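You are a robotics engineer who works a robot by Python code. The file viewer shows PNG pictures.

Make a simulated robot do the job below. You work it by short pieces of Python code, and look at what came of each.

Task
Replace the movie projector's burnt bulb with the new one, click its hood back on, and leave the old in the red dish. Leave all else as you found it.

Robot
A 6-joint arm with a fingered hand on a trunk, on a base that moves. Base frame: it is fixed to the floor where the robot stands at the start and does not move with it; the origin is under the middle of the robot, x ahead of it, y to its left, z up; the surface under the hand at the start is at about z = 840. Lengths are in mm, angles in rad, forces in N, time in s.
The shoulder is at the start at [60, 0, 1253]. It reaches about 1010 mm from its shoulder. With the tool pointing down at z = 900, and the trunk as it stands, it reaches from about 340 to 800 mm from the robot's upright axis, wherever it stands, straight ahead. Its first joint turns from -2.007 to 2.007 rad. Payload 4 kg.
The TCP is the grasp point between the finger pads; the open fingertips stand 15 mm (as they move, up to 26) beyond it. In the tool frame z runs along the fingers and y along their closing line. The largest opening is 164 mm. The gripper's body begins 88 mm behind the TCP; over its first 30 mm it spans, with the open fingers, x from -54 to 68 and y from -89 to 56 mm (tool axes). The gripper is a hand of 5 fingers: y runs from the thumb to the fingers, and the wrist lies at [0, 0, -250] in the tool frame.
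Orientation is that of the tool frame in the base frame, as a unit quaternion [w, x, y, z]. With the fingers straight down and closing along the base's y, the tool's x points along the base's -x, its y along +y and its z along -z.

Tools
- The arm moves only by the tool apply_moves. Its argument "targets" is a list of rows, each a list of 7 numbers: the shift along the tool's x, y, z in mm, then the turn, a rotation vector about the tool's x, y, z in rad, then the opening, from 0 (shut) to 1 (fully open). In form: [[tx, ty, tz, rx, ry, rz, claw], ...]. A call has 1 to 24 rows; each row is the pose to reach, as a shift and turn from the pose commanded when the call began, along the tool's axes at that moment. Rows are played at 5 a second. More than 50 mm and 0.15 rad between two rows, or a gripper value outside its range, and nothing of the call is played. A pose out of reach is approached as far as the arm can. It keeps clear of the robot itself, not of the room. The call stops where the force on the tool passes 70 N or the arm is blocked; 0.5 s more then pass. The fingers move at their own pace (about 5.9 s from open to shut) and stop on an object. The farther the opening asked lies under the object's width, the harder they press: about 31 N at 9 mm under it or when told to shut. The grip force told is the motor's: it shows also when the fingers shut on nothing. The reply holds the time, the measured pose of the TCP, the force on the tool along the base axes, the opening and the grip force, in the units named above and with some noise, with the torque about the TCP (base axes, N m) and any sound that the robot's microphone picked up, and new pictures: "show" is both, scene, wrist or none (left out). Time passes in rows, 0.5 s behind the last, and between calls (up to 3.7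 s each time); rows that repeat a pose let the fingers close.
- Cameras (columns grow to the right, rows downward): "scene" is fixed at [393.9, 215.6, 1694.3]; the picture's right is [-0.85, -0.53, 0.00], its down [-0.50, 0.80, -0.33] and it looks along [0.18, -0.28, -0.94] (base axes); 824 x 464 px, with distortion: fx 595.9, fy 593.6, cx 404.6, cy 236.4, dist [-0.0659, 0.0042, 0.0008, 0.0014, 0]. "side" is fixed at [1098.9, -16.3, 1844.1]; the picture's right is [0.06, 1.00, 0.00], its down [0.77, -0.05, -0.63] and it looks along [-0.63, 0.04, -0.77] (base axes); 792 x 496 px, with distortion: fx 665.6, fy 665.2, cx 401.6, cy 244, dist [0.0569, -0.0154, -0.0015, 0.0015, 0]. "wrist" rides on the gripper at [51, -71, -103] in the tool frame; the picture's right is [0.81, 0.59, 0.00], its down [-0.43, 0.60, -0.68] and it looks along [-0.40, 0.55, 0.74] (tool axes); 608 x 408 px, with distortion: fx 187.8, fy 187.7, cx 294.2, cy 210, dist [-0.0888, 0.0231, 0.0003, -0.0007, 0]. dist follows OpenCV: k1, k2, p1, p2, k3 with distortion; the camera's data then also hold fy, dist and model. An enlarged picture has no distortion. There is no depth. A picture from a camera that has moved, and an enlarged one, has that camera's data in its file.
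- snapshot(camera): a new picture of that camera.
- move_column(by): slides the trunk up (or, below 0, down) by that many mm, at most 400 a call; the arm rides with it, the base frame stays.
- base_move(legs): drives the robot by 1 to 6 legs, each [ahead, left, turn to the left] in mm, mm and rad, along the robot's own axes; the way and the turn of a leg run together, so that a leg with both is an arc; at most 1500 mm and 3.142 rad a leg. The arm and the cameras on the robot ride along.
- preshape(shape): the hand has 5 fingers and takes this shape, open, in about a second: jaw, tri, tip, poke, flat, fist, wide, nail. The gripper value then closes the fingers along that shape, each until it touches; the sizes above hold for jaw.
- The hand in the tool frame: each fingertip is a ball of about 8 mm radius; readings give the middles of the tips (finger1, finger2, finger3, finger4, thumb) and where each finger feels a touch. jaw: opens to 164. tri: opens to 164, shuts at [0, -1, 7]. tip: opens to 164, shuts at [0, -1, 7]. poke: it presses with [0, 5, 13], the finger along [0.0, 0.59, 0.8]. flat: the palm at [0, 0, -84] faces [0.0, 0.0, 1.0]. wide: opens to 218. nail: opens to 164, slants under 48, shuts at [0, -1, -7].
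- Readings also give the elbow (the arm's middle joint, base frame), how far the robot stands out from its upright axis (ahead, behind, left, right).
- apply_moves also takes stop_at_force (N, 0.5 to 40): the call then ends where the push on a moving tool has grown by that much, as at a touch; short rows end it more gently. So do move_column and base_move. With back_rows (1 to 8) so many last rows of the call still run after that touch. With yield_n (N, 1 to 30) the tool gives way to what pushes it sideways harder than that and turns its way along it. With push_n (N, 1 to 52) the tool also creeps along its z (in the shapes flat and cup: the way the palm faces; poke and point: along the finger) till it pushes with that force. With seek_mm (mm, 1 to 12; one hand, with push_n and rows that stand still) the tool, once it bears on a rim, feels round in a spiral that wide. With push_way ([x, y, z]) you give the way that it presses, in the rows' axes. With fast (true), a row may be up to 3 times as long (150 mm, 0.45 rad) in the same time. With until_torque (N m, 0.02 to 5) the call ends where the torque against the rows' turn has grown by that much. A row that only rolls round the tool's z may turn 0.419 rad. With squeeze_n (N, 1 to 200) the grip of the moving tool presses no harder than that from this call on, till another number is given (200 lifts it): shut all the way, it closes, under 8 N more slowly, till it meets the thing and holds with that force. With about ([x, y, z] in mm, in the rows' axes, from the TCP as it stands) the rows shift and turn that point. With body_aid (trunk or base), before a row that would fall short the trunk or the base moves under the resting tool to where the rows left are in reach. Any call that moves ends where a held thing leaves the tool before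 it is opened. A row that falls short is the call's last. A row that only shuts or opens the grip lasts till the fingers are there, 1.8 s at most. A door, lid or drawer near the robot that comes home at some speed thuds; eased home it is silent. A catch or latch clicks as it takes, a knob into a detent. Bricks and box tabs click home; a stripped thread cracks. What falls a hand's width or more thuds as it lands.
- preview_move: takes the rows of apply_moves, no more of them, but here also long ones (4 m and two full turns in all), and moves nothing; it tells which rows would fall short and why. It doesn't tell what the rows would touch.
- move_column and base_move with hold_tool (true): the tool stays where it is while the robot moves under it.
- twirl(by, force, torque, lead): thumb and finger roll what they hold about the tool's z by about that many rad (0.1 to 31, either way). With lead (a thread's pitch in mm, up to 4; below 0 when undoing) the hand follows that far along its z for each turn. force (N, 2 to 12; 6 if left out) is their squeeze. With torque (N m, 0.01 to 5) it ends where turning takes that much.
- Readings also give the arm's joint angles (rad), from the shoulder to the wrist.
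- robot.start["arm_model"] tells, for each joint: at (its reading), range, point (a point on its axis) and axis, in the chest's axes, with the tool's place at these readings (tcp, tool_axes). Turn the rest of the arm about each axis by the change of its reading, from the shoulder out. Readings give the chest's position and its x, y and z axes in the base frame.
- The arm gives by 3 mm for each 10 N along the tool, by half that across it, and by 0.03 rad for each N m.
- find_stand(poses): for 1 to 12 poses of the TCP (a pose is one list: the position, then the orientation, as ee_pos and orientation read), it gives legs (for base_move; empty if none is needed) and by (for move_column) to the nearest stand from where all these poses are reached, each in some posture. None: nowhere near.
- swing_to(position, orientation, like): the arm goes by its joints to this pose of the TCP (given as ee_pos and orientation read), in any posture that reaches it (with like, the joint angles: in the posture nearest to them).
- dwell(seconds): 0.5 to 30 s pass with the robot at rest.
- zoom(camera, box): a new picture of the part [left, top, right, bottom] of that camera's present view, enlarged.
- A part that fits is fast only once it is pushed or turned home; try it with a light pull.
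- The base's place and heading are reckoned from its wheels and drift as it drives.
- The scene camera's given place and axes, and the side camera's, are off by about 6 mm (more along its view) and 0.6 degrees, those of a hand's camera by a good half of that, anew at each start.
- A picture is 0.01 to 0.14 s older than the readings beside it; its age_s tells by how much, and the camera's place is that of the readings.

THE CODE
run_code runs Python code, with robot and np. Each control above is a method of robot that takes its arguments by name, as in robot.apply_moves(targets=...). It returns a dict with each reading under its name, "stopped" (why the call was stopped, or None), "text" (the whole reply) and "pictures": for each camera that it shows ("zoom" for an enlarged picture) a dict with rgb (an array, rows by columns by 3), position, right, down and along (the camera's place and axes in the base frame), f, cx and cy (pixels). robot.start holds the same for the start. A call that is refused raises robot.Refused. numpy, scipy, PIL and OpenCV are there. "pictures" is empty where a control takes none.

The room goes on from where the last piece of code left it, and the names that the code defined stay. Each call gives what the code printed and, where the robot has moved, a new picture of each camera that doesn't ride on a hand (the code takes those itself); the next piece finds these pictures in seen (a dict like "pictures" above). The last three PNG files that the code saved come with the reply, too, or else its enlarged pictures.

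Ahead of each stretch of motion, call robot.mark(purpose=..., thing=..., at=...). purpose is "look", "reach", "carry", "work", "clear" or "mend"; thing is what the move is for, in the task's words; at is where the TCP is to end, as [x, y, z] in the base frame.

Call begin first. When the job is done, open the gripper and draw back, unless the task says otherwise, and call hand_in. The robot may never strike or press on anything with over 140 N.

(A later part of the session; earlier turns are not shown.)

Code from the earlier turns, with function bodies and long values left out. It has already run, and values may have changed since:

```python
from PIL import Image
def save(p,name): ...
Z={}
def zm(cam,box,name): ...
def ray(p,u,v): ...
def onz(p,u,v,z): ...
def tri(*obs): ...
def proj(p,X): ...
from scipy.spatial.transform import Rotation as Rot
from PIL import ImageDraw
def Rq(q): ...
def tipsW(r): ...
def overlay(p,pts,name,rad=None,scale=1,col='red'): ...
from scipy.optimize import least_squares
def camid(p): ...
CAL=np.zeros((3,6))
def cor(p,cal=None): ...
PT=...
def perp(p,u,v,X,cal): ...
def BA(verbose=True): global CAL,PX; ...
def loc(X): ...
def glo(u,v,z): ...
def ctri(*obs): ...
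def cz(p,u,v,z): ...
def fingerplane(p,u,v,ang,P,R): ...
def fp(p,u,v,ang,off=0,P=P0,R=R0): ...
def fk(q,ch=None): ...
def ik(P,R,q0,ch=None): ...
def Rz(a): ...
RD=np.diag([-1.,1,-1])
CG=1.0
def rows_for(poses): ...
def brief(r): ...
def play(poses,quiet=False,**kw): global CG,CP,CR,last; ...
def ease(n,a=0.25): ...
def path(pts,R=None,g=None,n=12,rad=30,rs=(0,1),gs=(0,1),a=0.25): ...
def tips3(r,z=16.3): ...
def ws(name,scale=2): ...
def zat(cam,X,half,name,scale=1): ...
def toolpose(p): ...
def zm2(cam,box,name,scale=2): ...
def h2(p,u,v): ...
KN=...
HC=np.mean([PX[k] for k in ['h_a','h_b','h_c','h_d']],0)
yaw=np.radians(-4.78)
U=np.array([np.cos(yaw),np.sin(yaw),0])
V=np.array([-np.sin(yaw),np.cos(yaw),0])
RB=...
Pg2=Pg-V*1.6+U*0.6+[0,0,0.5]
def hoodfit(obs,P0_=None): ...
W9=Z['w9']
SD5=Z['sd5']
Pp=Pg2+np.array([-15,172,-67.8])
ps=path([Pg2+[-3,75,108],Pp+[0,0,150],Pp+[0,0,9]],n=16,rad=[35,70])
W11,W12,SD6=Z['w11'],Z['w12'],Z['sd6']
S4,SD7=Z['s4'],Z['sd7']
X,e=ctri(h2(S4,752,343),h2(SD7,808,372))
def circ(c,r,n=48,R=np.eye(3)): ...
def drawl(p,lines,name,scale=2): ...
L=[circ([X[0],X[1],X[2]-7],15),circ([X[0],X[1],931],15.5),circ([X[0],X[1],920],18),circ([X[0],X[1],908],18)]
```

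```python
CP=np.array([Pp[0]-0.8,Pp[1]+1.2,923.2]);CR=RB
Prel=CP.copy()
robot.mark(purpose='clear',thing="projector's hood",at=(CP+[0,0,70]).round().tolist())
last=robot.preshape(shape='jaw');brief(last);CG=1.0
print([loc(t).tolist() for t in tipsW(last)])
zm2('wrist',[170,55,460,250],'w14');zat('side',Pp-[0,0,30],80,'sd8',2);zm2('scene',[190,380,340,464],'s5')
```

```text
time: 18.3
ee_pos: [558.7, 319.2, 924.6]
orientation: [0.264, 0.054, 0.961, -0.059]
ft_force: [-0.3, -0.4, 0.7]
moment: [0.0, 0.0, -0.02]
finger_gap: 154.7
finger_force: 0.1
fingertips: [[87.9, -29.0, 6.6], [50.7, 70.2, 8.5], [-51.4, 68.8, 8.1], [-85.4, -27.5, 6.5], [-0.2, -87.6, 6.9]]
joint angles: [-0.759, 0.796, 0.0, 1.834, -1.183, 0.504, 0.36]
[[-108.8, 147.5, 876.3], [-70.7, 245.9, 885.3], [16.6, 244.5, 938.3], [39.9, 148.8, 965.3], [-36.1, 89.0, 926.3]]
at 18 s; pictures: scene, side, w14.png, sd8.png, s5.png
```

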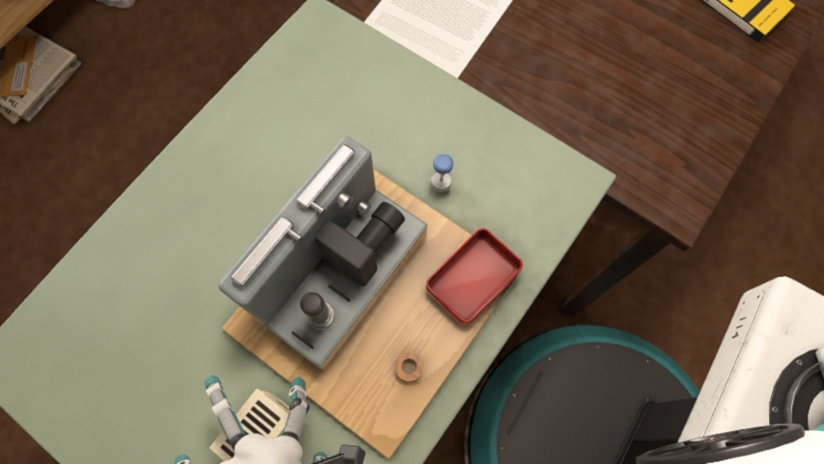

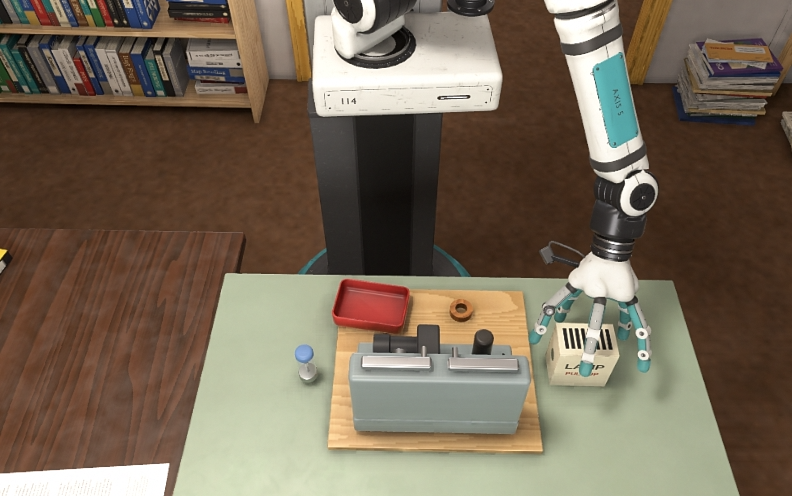

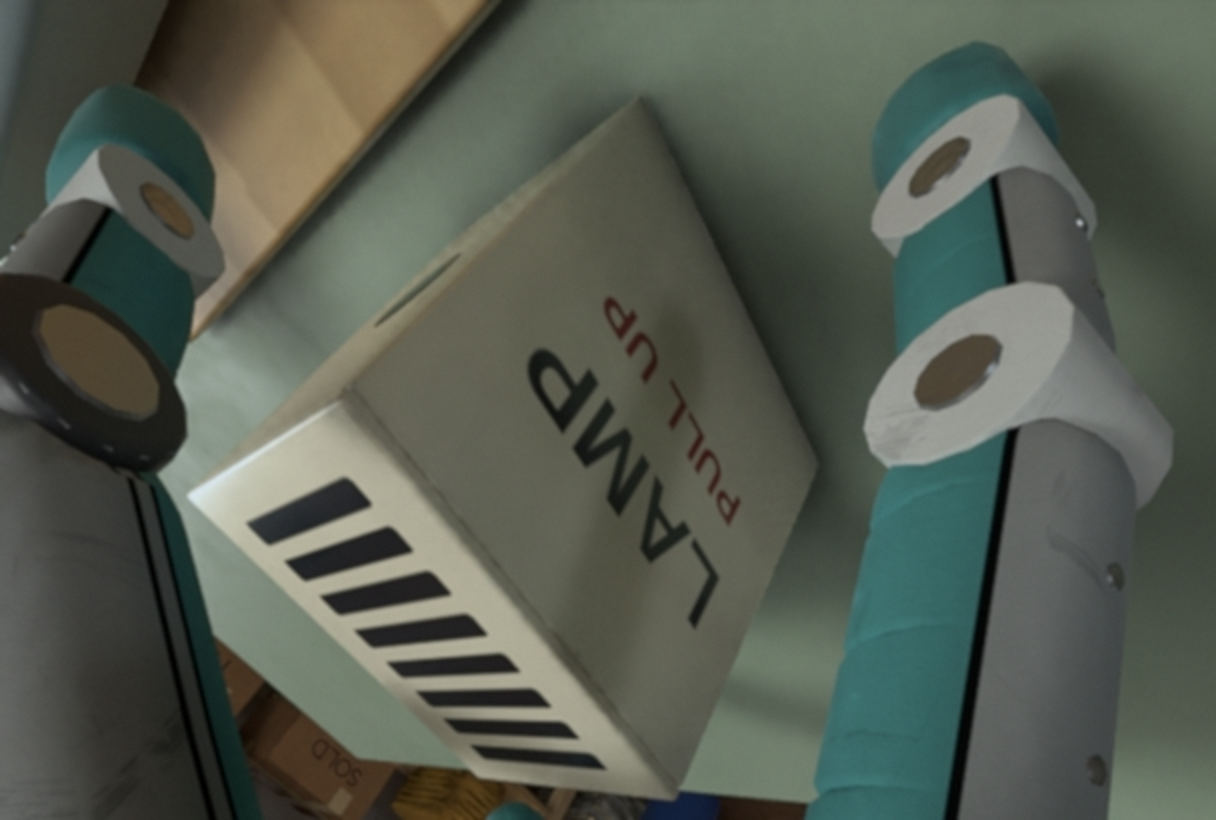

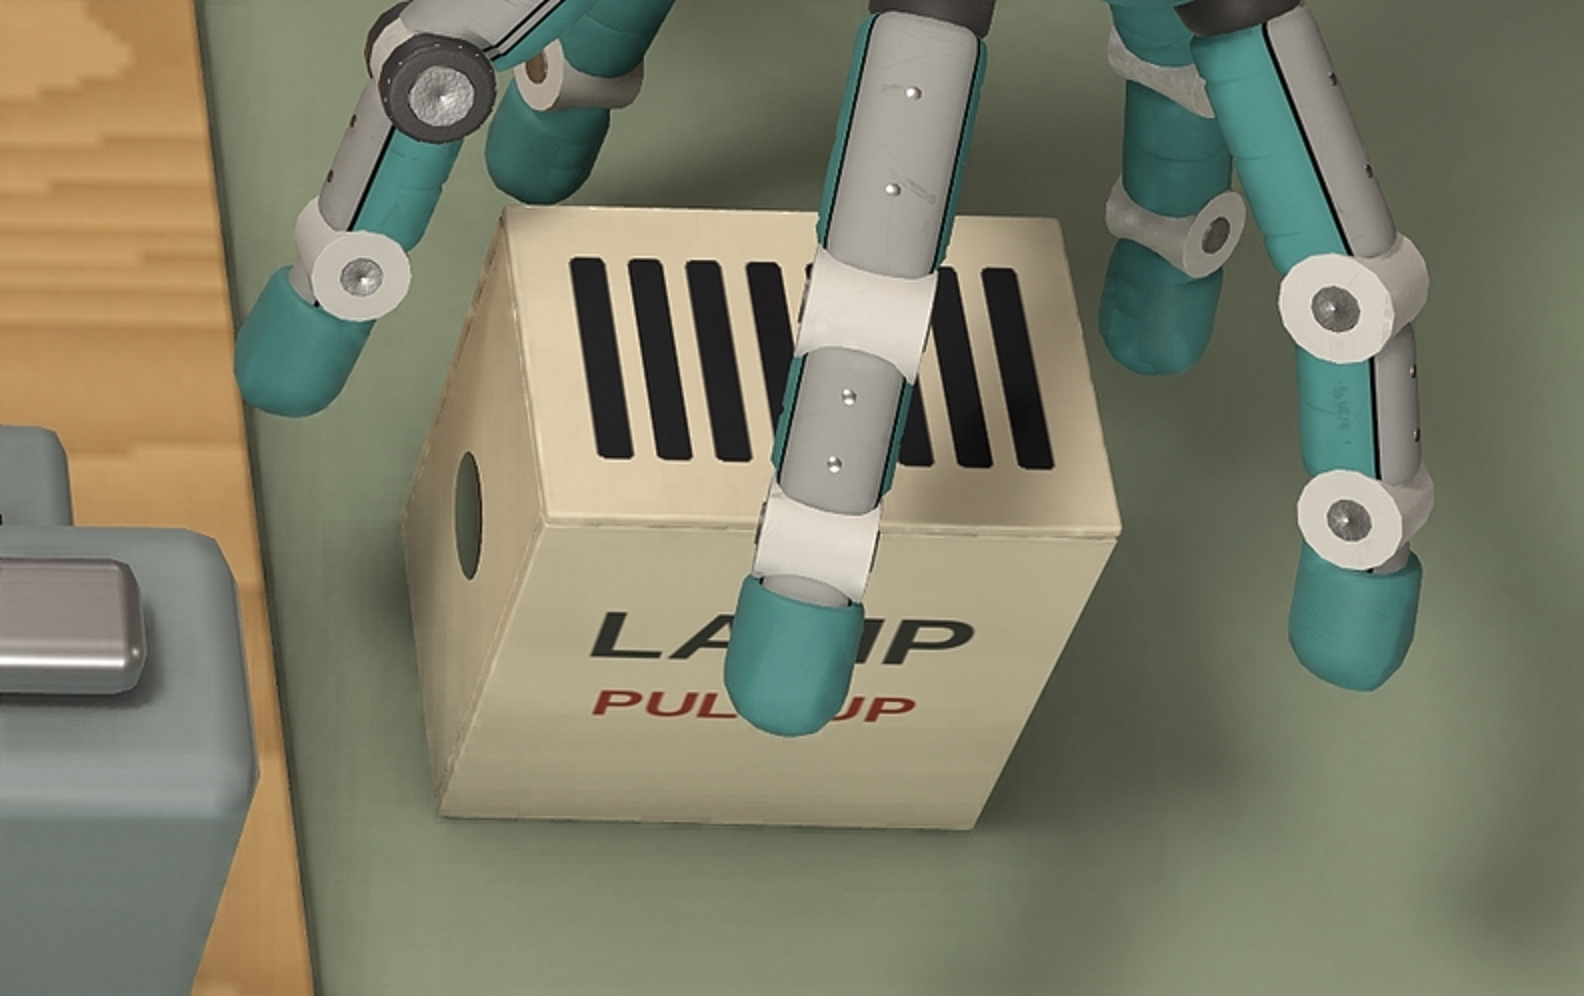

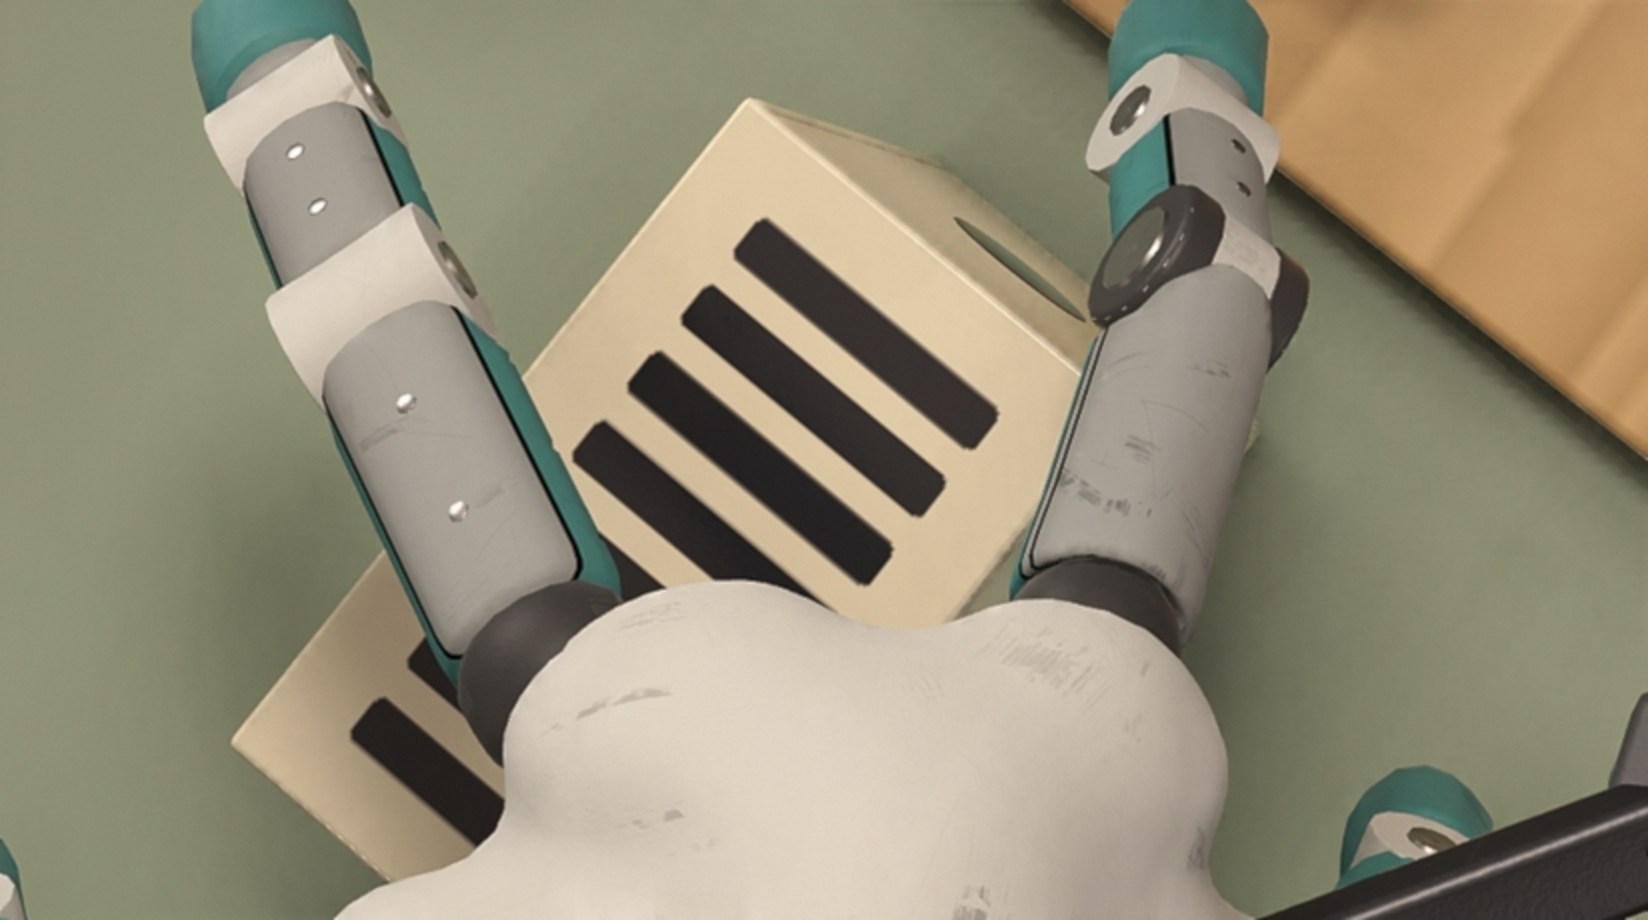

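```python
W14,SD8,S5=Z['w14'],Z['sd8'],Z['s5']
hf3=hoodfit([('a',h2(W14,186,495)),('b',h2(W14,350,389)),('c',h2(W14,679,801)),('b0',h2(W14,639,95)),('c0',h2(W14,819,466)),('b',h2(SD8,504,205)),('c',h2(SD8,1058,218)),('d',h2(SD8,1123,532)),('a',h2(SD8,545,516)),('d0',h2(SD8,972,830)),('a0',h2(SD8,438,816)),('a',h2(S5,750,97)),('d',h2(S5,230,741))])
BOX={'wall':([51,-192,850],[95,54,1027]),'reel':([62,-180,1020],[84,40,1041]),'pin1':([46,-52,1030],[66,-43,1041]),'pin2':([46,-93,1030],[66,-84,1041]),
 'gate':([-22,-99,900],[51,-65,987]),'base':([-42,-192,850],[95,54,908]),'lens':([-18,-168,935],[20,-99,975]),'hood':([-62,123,840],[-2,213,937]),'table':([-225,-460,700],[400,460,842])}
def fingerpts(gap,shape='jaw'):
    r=gap/2+8;out=[]
    for i,a in enumerate(np.radians([-18,54,126,198,-90])):
        rr=r;zt=7
        if shape=='tri' and i in (0,3): rr=np.interp(gap,[86,108],[102,119]);zt=np.interp(gap,[86,108],[2,-11])
        prof=np.array([[46,-88],[np.interp(rr,[20,28,62,90,119],[52,56,71,75,85]),np.interp(rr,[20,62,119],[-42,-49,-60])],[np.interp(rr,[20,28,62,90,119],[37,43,69,86,106]),np.interp(rr,[20,62,90,119],[-13,-17,-19,-33])],[rr,zt]])
        for k in range(3):
            for t in np.linspace(0,1,6):
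                q=prof[k]*(1-t)+prof[k+1]*t;out.append([q[0]*np.cos(a),q[0]*np.sin(a),q[1]])
    out.append([51,-71,-103]);return np.array(out)
def clearance(ps,shape='jaw',g0=None,skip=()):
    g=(CG if g0 is None else g0)*164;res=[]
    for P,R,gg in ps:
        g+=np.clip(gg*164-g,-5.3,5.3)
        W=P+fingerpts(g,shape)@R.T;Lc=np.stack([(W-HC)@U,(W-HC)@V,W[:,2]],1)
        d={k:np.linalg.norm(np.maximum(0,np.maximum(np.array(lo)-Lc,Lc-np.array(hi))),axis=1).min()-9 for k,(lo,hi) in BOX.items() if k not in skip}
        k=min(d,key=d.get);res.append(f'{k}:{d[k]:.0f}')
    print(' '.join(res))
def RAt(deg): return Rot.from_rotvec(V*np.radians(-deg)).as_matrix()@Rz(yaw-np.pi/2)@RD
RA=RAt(10)
Pb=glo(0,0,973)-RA[:,2]*7
ps=path([CP+[-10,-5,150],Pb+[-12,10,105],Pb+[0,0,55]],RA,42/164,n=24,rad=[70,45],rs=(.12,.92),gs=(0,.72),a=.2)
ps=[(P,R,max(42,164-6*(i+1))/164) for i,(P,R,g) in enumerate(ps)]
clearance(ps)
clearance([(Pb+[0,0,h_],RA,42/164) for h_ in (50,40,30,20,10,0)],g0=42/164)
print(robot.preview_move(targets=[[float(x) for x in r] for r in rows_for(ps)])['text'])
print(max(np.linalg.norm(Rot.from_matrix(ps[i][1].T@ps[i+1][1]).as_rotvec()) for i in range(23)))
```

```text
top [-30.4 167.  937.2] bottom [-30.3 166.9 842.6] rot(u,v,z) deg [-0.03 -0.04 -1.02] res [2.1 1.8 2.7 1.4 1.9 1.1 1.3 0.7 1.  1.8 2.2 2.8 2.2]
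hood:22 hood:22 hood:21 hood:18 hood:19 hood:29 hood:43 hood:55 hood:69 wall:79 wall:78 wall:77 wall:77 wall:72 wall:62 reel:54 reel:52 reel:51 reel:47 pin1:39 pin1:29 pin1:24 pin1:20 pin1:18
pin1:15 pin1:13 pin1:10 pin1:7 pin1:5 pin1:5
every row is in reach
fingertips at the last pose, as now bent (base frame): [[558.0, 231.0, 1025.0], [653.0, 186.0, 1041.0], [644.0, 82.0, 1041.0], [544.0, 56.0, 1025.0], [492.0, 147.0, 1013.0]]
0.09667394428931879
at 18 s; pictures: scene, side
```

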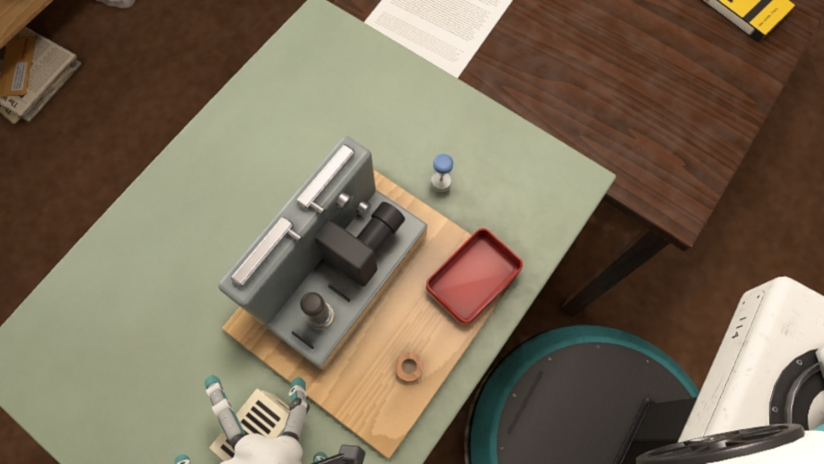

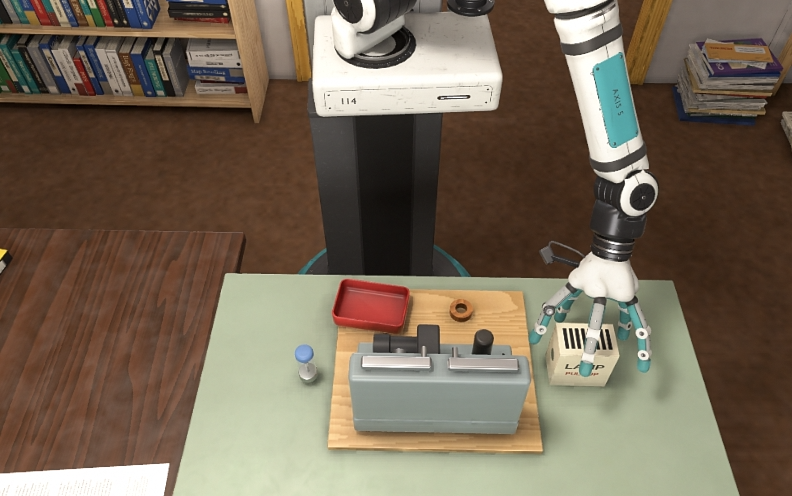

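```python
robot.mark(purpose='reach',thing="burnt bulb",at=Pb.round().tolist())
r6=play(ps)
def st(): print([loc(t).tolist() for t in tipsW(last)],'rot err',Rot.from_matrix(Rq(last['orientation'])@CR.T).as_rotvec().round(4),'pos err',(np.array(last['ee_pos'])-CP).round(1))
st()
zm2('wrist',[190,70,430,231],'w15');zat('side',glo(0,0,1040),80,'sd9',2)
```

```text
time: 23.6
ee_pos: [577.3, 142.2, 1034.3]
orientation: [0.064, 0.733, 0.674, 0.06]
ft_force: [0.9, 0.0, -0.4]
moment: [-0.01, -0.01, 0.05]
finger_gap: 40.5
finger_force: 0.1
fingertips: [[28.4, -8.9, 6.9], [17.0, 23.1, 8.0], [-16.6, 23.9, 7.0], [-27.1, -9.0, 7.1], [0.0, -28.9, 7.0]]
joint angles: [-0.295, 0.457, 0.0, 1.941, -0.112, 0.583, 0.468]
joints allow a turn about the tool's z of: [2.443, -3.491]
stopped: None cmd [ 577.9  140.1 1034.9] loc [  -1.9    2.  1034.3]
[[-9.5, 30.4, 1026.0], [22.2, 19.0, 1030.5], [22.8, -14.6, 1031.6], [-9.6, -25.1, 1025.7], [-29.2, 2.1, 1022.4]] rot err [ 0.0016 -0.0013 -0.0002] pos err [-0.6  2.1 -0.6]
at 24 s; pictures: scene, side, w15.png, sd9.png
```

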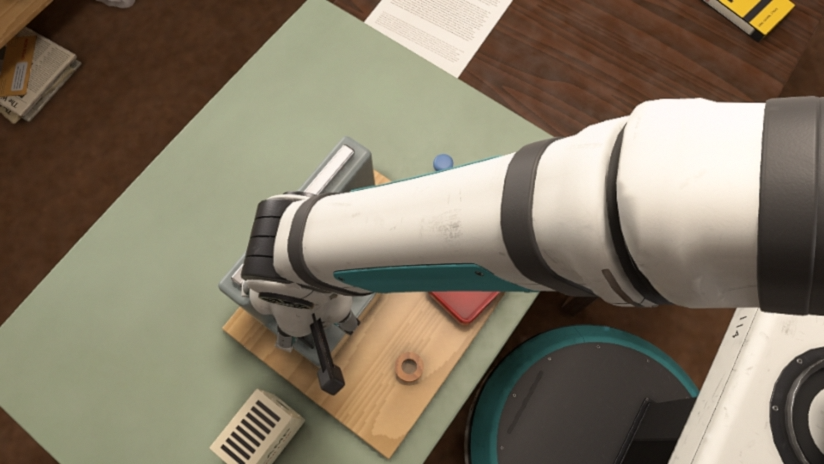

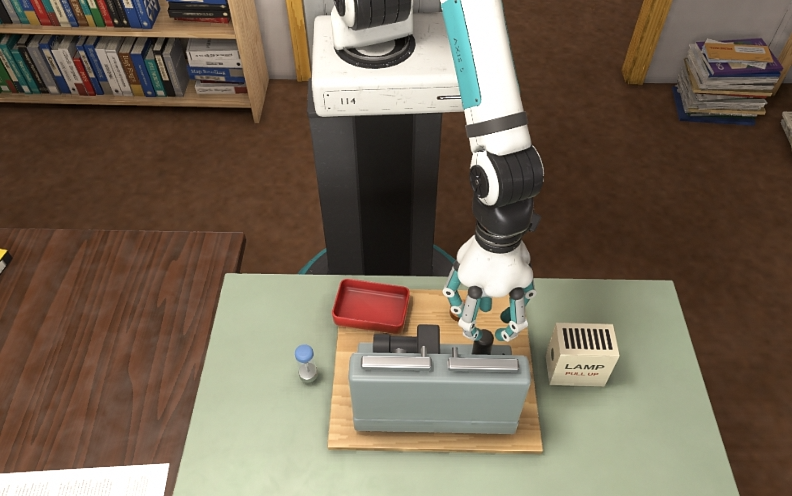

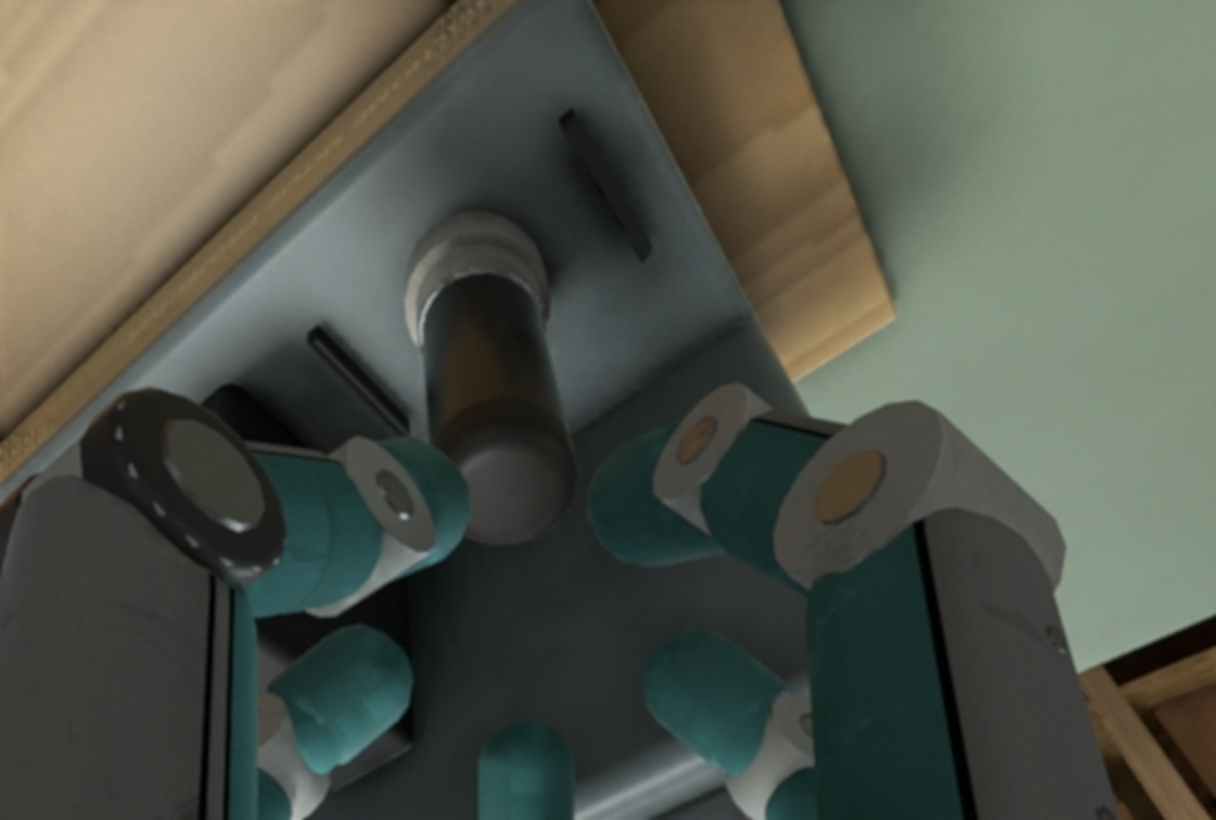

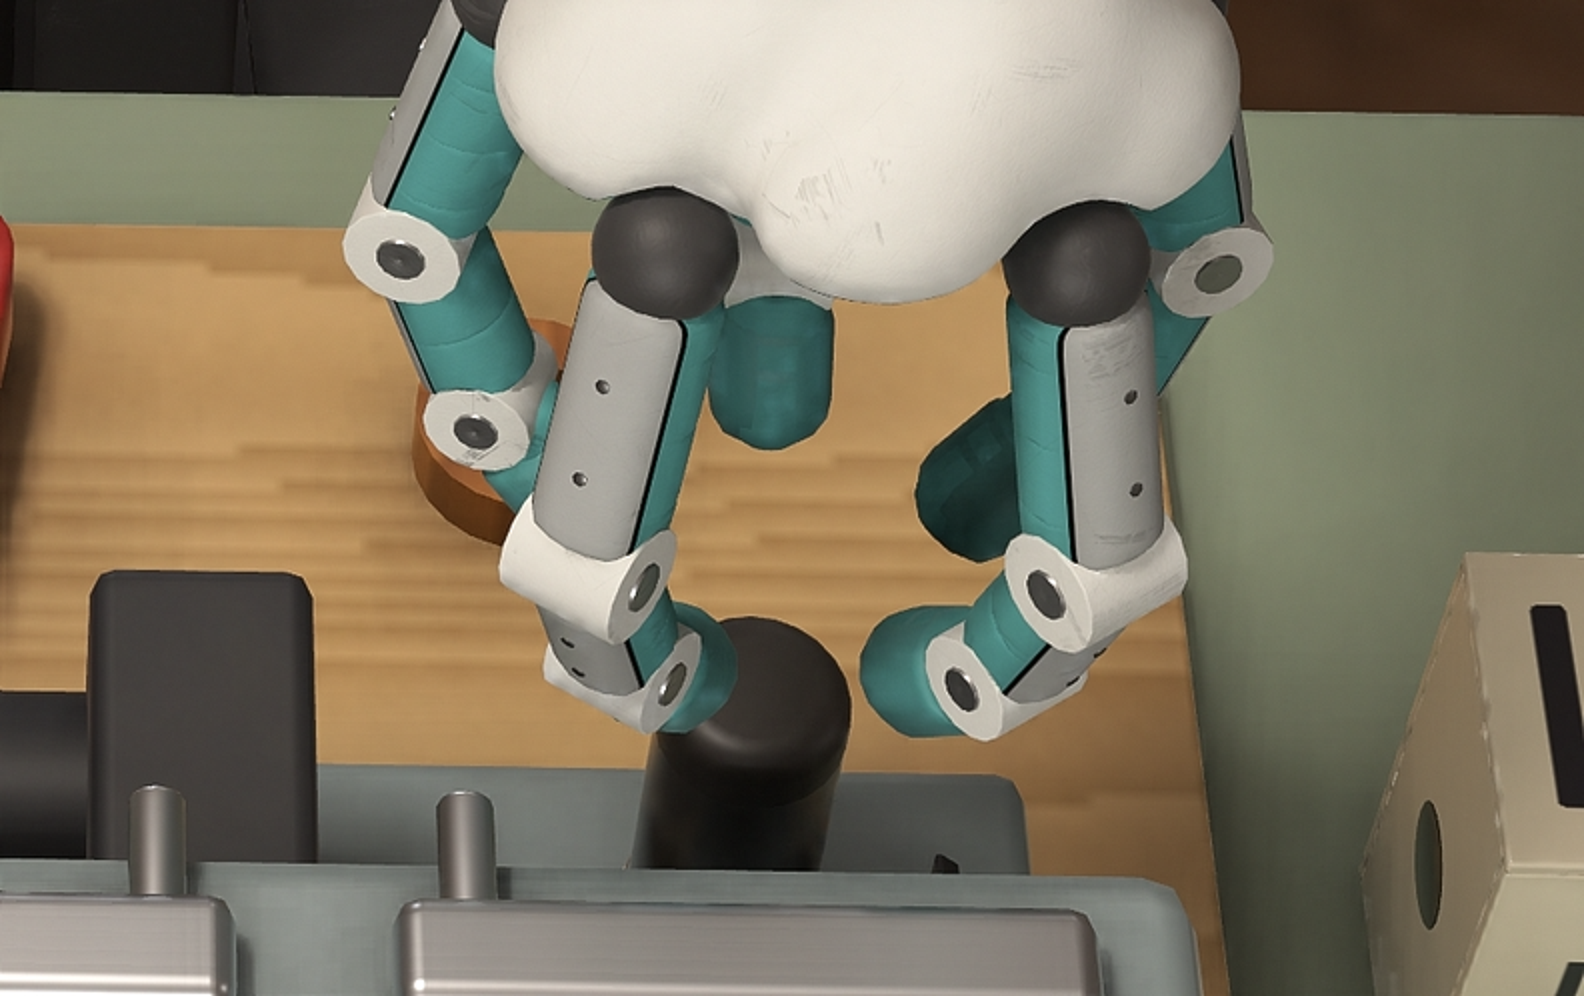

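```python
W15,SD9=Z['w15'],Z['sd9']
Pm=np.array(last['ee_pos']);Rm=Rq(last['orientation'])
print('f4 mid',fp(*h2(SD9,399,259),198,10,Pm,Rm),'distal',fp(*h2(SD9,476,432),198,9.5,Pm,Rm))
print('f2 mid',fp(*h2(SD9,1045,594),54,10,Pm,Rm),'distal',fp(*h2(SD9,961,690),54,9.5,Pm,Rm))
print('f1 mid',fp(*h2(SD9,1218,274),-18,10,Pm,Rm))
L=[circ([579,140,981.5],14.8),circ([579,140,930],15),circ([579,140,919.5],17.7),circ([579,140,907.5],17.7)]
drawl(W15,L,'o1.png')
print(toolpose(W15)[0], 'board corner',cz(*h2(W15,893,321),853),PX['board_fl'])
overlay(cor(W15),tipsW(last),'o2.png',8,2)
zm2('scene',[190,380,340,464],'s6');zat('side',Pp-[0,0,30],80,'sd10',2)
drawl(W15,L+[circ(t,8,R=np.stack([W15['right'],W15['down'],W15['along']],1)) for t in tipsW(last)],'o1.png')
```

```text
f4 mid (np.float64(59.3), np.float64(-41.2)) distal (np.float64(46.4), np.float64(-10.1))
f2 mid (np.float64(56.5), np.float64(-39.7)) distal (np.float64(43.9), np.float64(-8.6))
f1 mid (np.float64(55.1), np.float64(-42.0))
[ 578.90881174  141.50973207 1036.27297962] board corner [705.404311   223.51407358 853.        ] [703.341188   223.48241098 851.78337621]
at 24 s; pictures: s6.png, sd10.png, o1.png
```

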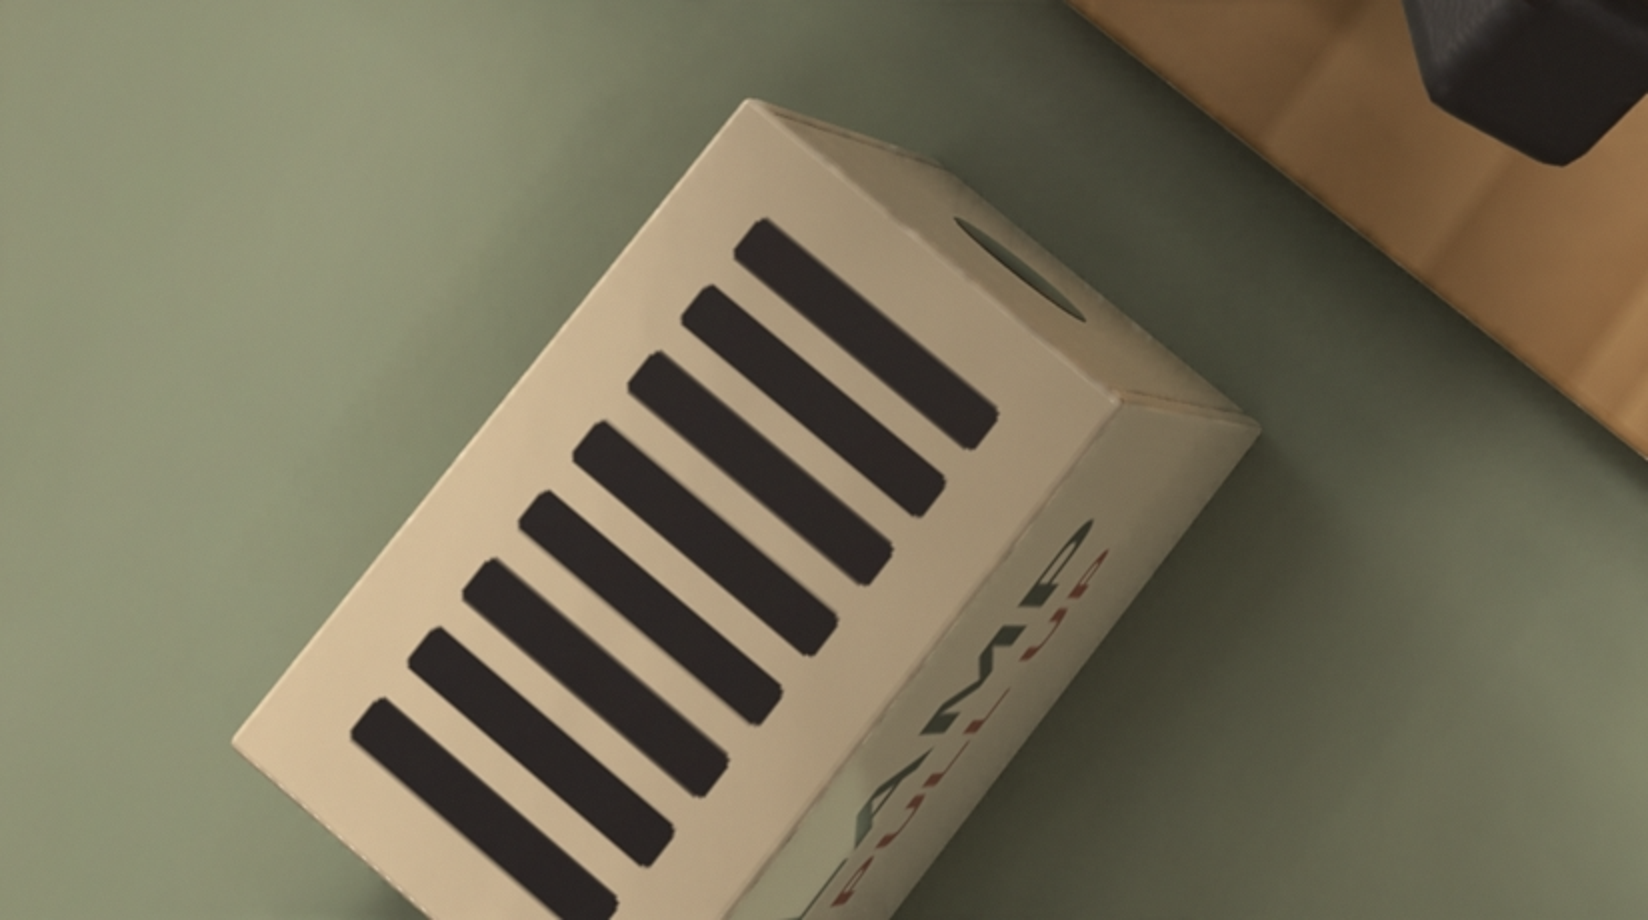

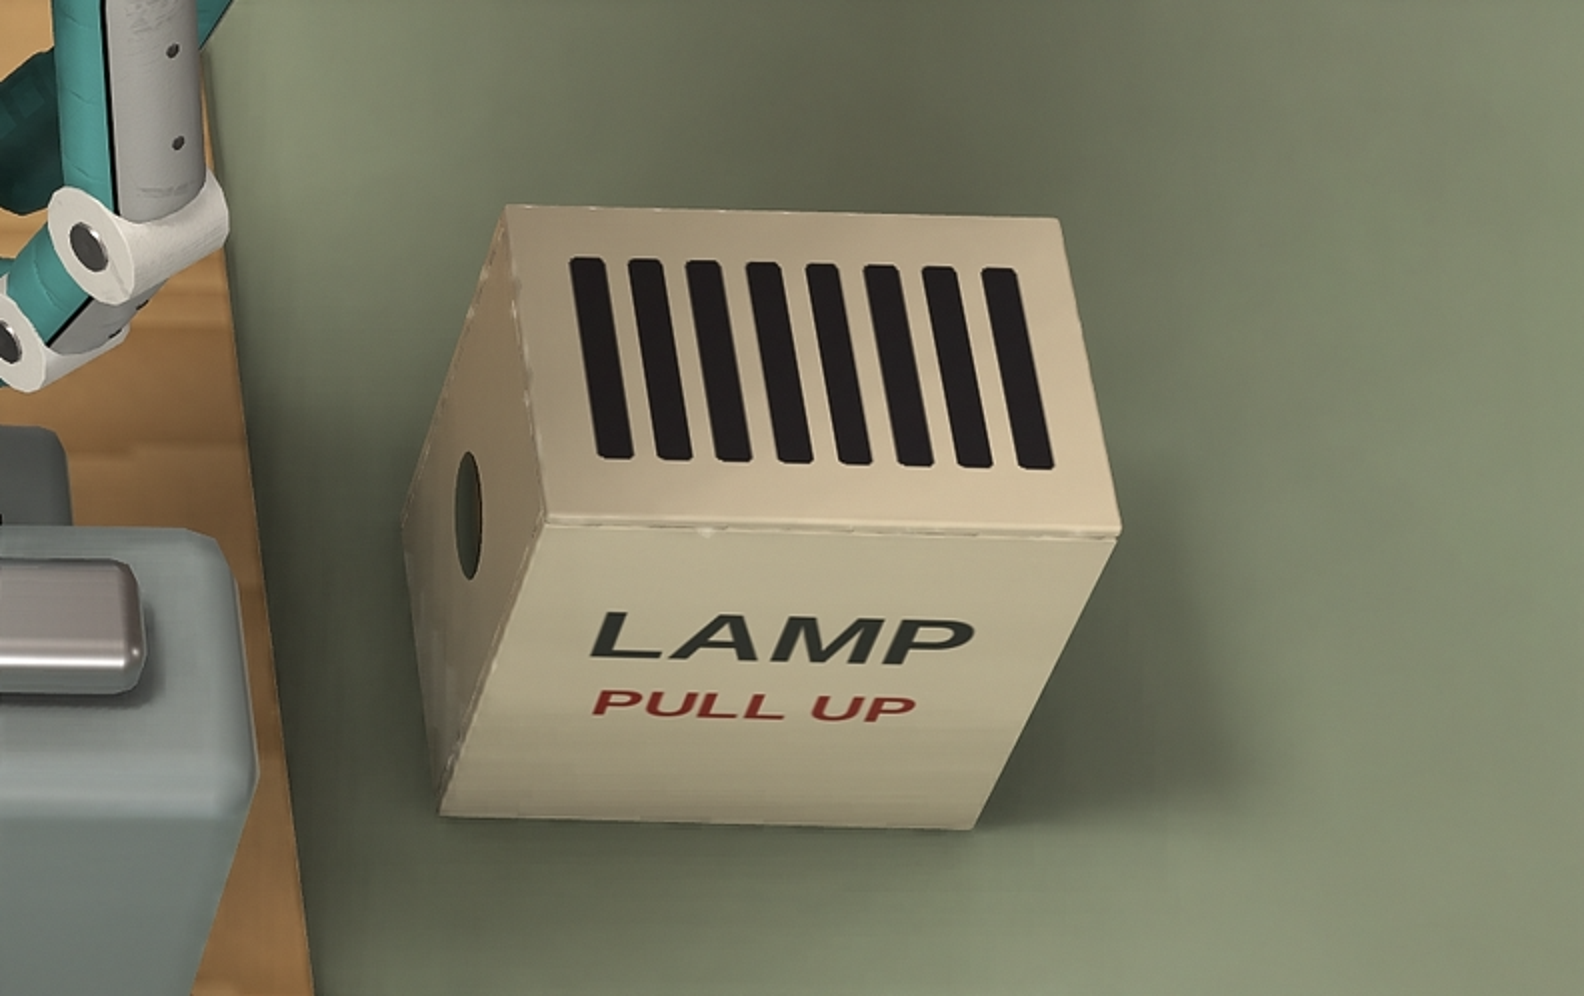

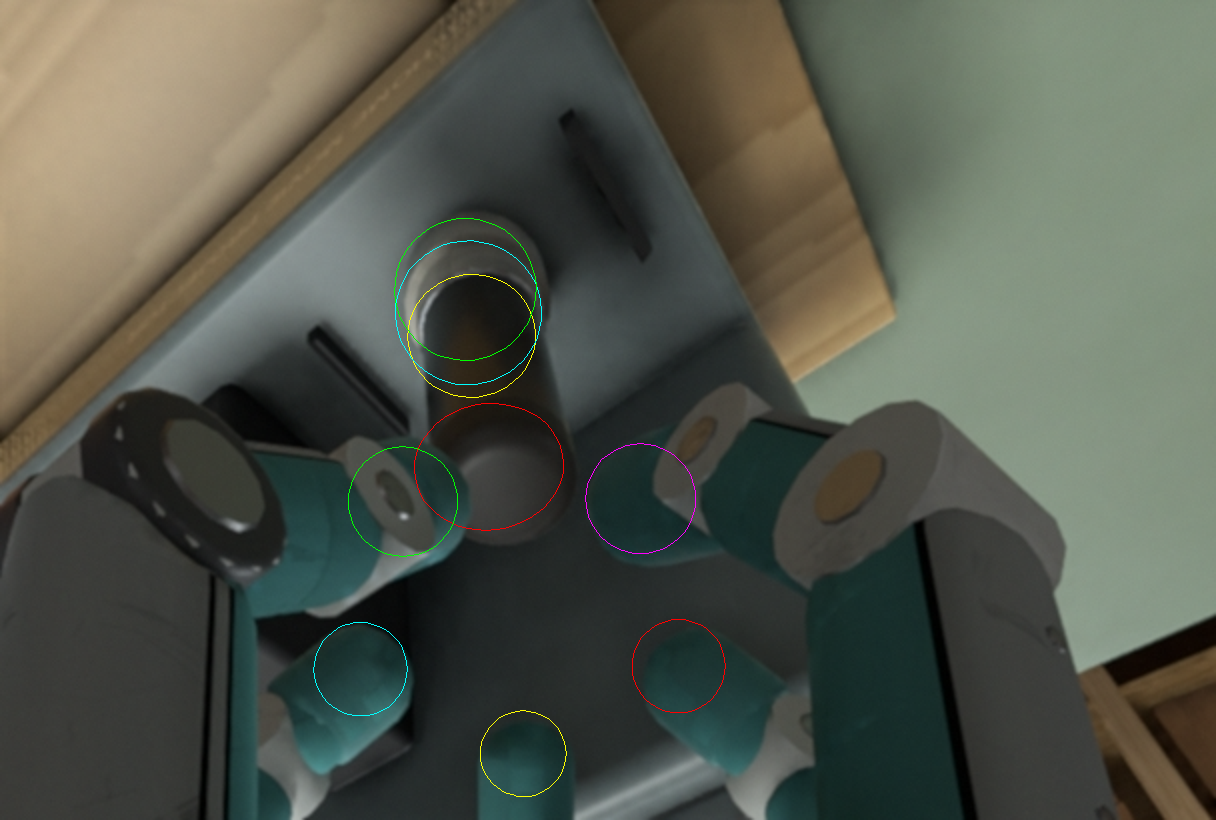

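```python
S6=Z['s6']
PT['t_a']=[h2(W14,186,495),h2(SD8,545,516),h2(S6,750,97)]
PT['t_b']=[h2(W14,350,389),h2(SD8,504,205),h2(S6,1119,402)]
PT['t_c']=[h2(W14,679,801),h2(SD8,1058,218)]
PT['t_d']=[h2(SD8,1123,530),h2(S6,230,741),h2(W14,478,778)]
PT['t_b0']=[h2(W14,639,95),h2(S6,1262,428),h2(SD8,401,519)]
PT['t_a0']=[h2(SD8,438,816),h2(S6,938,163)]
PT['rib2f']=[h2(S4,770,885),h2(W11,779,690),h2(SD7,1102,632),h2(W15,562,126)]
PT['rib1f']=[h2(S4,1207,322),h2(W11,552,126),h2(W15,313,340)]
PT['rib2b']=[h2(S4,513,689),h2(W11,562,782),h2(W15,641,261)]
PT['board_fl'].append(h2(W15,893,321))
PT['oldtop']=[h2(S4,752,343),h2(SD7,808,372),h2(W15,503,492)]
T6=tipsW(r6)
KN+=[h2(W15,526,769)+(T6[2],),h2(W15,691,676)+(T6[1],),h2(W15,365,672)+(T6[3],),h2(W15,643,505)+(T6[0],),h2(W15,415,500)+(T6[4],),
     h2(SD9,772,394)+(T6[4],),h2(SD9,917,668)+(T6[1],),h2(SD9,974,500)+(T6[0],),h2(SD9,680,665)+(T6[2],)]
VIEW={}
def vkey(p): return tuple(np.round(p['position'],1))
def cor(p,cal=None,view=None):
    if p.get('cor'): return p
    c=(CAL if cal is None else cal)[camid(p)]
    if camid(p)==2: c=c+(VIEW if view is None else view).get(vkey(p),0)
    R=np.stack([p['right'],p['down'],p['along']],1)
    R2=R@Rot.from_rotvec(c[3:]).as_matrix()
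    q=dict(p);q['position']=np.array(p['position'])+R@c[:3];q['right'],q['down'],q['along']=R2.T;q['cor']=True
    return q
def BA(verbose=True):
    global CAL,PX,VIEW
    names=list(PT);obs=[(o,i,None,.5) for i,n in enumerate(names) for o in PT[n]]+[(k[:3],-1,k[3],1.0) for k in KN]
    keys=sorted({vkey(o[0][0]) for o in obs if camid(o[0][0])==2});nk=len(keys)
    Rs=np.array([np.stack([o[0][0]['right'],o[0][0]['down'],o[0][0]['along']],1) for o in obs]);Os=np.array([o[0][0]['position'] for o in obs])
    Ds=np.einsum('nji,nj->ni',Rs,np.array([ray(*o[0])[1] for o in obs]));ci=np.array([camid(o[0][0]) for o in obs])
    vi=np.array([keys.index(vkey(o[0][0])) if camid(o[0][0])==2 else nk for o in obs]);pi=np.array([o[1] for o in obs]);sg=np.array([o[3] for o in obs])
    KX=np.array([o[2] if o[2] is not None else np.zeros(3) for o in obs])
    def err(x):
        cal=x[:18].reshape(3,6);vw=np.vstack([x[18:18+6*nk].reshape(nk,6),np.zeros(6)]);X=x[18+6*nk:].reshape(-1,3)
        c=cal[ci]+vw[vi];o=Os+np.einsum('nij,nj->ni',Rs,c[:,:3]);d=np.einsum('nij,nj->ni',Rs,Rot.from_rotvec(c[:,3:]).apply(Ds));d/=np.linalg.norm(d,axis=1)[:,None]
        Y=np.where((pi>=0)[:,None],X[pi],KX)-o;return Y-d*(Y*d).sum(1)[:,None],cal,vw[:nk],X
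    def res(x):
        e,cal,vw,X=err(x)
        return np.r_[(e/sg[:,None]).ravel(),(cal/(np.array([3.5,3.5,6,.0065,.0065,.0065])*np.array([[1],[1],[.55]]))).ravel(),(vw/np.array([.7,.7,.7,.003,.003,.003])).ravel()]
    x0=np.concatenate([CAL.ravel(),np.zeros(6*nk)]+[ctri(*PT[n])[0] for n in names])
    s=least_squares(res,x0,loss='soft_l1',f_scale=2,x_scale='jac');e,CAL,vw,X=err(s.x)
    VIEW=dict(zip(keys,vw));PX=dict(zip(names,X))
    if verbose:
        print(CAL.round(4));print(vw.round(4))
        for i,n in enumerate(names): print(n,PX[n].round(1),np.linalg.norm(e[pi==i],axis=1).round(1))
        print(np.linalg.norm(e[pi<0],axis=1).round(1))
BA()
print(np.mean([PX[k] for k in ['h_a','h_b','h_c','h_d']],0),np.mean([PX[k] for k in ['t_a','t_b','t_c','t_d']],0))
```

```text
[[-1.7071 -0.217   0.2481 -0.0048 -0.002   0.0136]
 [-0.0196 -2.274   6.5455  0.0003  0.0019  0.0008]
 [-0.9825  0.9609 -3.0456  0.      0.004  -0.002 ]]
[[-1.0722 -0.0452 -0.268   0.0011 -0.0019  0.0001]
 [-0.0252  0.4702 -0.1191 -0.0034 -0.0005 -0.0013]
 [ 0.3406 -0.1707 -0.1957  0.0014  0.0009  0.001 ]
 [ 0.852   0.1312  0.2788 -0.0011  0.0041  0.0005]
 [-0.316  -0.242   0.1793  0.0017  0.0004 -0.0018]]
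h_a [ 604.3   94.3 1001.8] [0.4 0.2 0.2 0.1]
h_b [ 547.2   98.7 1001.2] [0.7 0.4 0.2 0.4]
h_c [ 554.3  187.6 1001.7] [0.7 0.3 0.2 0.2]
h_d [ 611.6  183.  1001.8] [0.4 0.2 0.2 0.4]
bulbtop [ 550.9 -134.   924.3] [0.3 0.3 0.3]
collar [ 551.1 -134.9  863.1] [0.5 0.4 0.4]
ring [446.2 131.6 866.1] [0.1 0.1]
pin [ 622.6   89.4 1035.3] [0. 0.]
board_fr [ 676.8 -101.3  851.6] [0.5 0.5]
board_fl [704.3 224.7 850.1] [0.1 0.3 0.4]
board_nl [407.9 248.8 852.4] [0. 0.]
table_nr [ 322.6 -295.7  839.8] [0.3 0.3]
h_b0 [547.   98.9 907.3] [0.4 0.2 0.4]
h_c0 [554.1 187.9 904.9] [0.1 0.1]
t_a [588.6 261.9 938.7] [0.2 0.4 0.2]
t_b [531.1 267.6 937.4] [0.5 0.5 0.9]
t_c [539.2 356.4 938.4] [0.1 0.1]
t_d [596.9 351.  939. ] [0.1 0.1 0.1]
t_b0 [532.  267.  839.9] [0.2 0.3 0.1]
t_a0 [588.  262.  838.4] [0.1 0.1]
rib2f [564.4 180.3 909.5] [0.3 0.3 0.1 0.5]
rib1f [559.  103.8 908.2] [0.5 0.4 0.1]
rib2b [599.9 177.4 909. ] [0.4 0.4 0.2]
oldtop [579.3 140.7 987.4] [0.1 0.1 0.3]
[0.4 1.1 1.  1.3 1.1 1.9 1.1 0.5 0.5 1.3 1.8 1.9 0.4 0.8 1.8 1.  0.4 1.1
 0.9 0.7 0.7 0.9 1. ]
[ 579.36548858  140.89827072 1001.64192233] [563.92006233 309.20639892 938.37190059]
at 24 s; pictures: none, as the robot has not moved
```

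```python
HC=np.mean([PX[k] for k in ['h_a','h_b','h_c','h_d']],0)
CP=CP+[-0.3,1.7,0]
Pb=glo(0,0,971)-RA[:,2]*7
ps=path([Pb],n=7)+[(Pb,RA,30/164),(Pb,RA,14/164),(Pb,RA,14/164),(Pb,RA,14/164)]
r7=play(ps,squeeze_n=22);st()
zm2('wrist',[190,100,430,261],'w16');zat('side',glo(0,0,1000),70,'sd11',2)
```

```text
time: 27.2
ee_pos: [577.9, 139.0, 979.4]
orientation: [0.061, 0.734, 0.674, 0.058]
ft_force: [-1.1, 0.0, 0.2]
mean force: [-0.56, 0.3, 0.39]
moment: [-0.01, 0.14, 0.0]
finger_gap: 26.8
finger_force: 22.0
fingertips: [[19.9, -6.7, 5.9], [11.3, 17.0, 5.3], [-10.7, 13.5, 5.2], [-17.5, -4.7, 5.9], [0.1, -20.1, 6.1]]
touch: [[16.4, -5.5, 6.1], [8.7, 13.0, 4.4], [-7.3, 10.7, 5.2], [-11.6, -3.7, 5.7], [0.8, -15.3, 5.6]]
joint angles: [-0.29, 0.571, 0.0, 1.937, -0.129, 0.475, 0.483]
joints allow a turn about the tool's z of: [2.443, -3.491]
heard: pop
stopped: None cmd [578.2 141.  977.9] loc [ -1.3  -2.  979.4]
[[-6.9, 17.9, 972.5], [16.4, 9.3, 977.1], [12.9, -12.7, 976.5], [-5.0, -19.5, 972.7], [-20.1, -1.9, 970.0]] rot err [ 0.0034  0.0058 -0.0015] pos err [-0.3 -2.   1.5]
at 27 s; pictures: scene, side, w16.png, sd11.png
```

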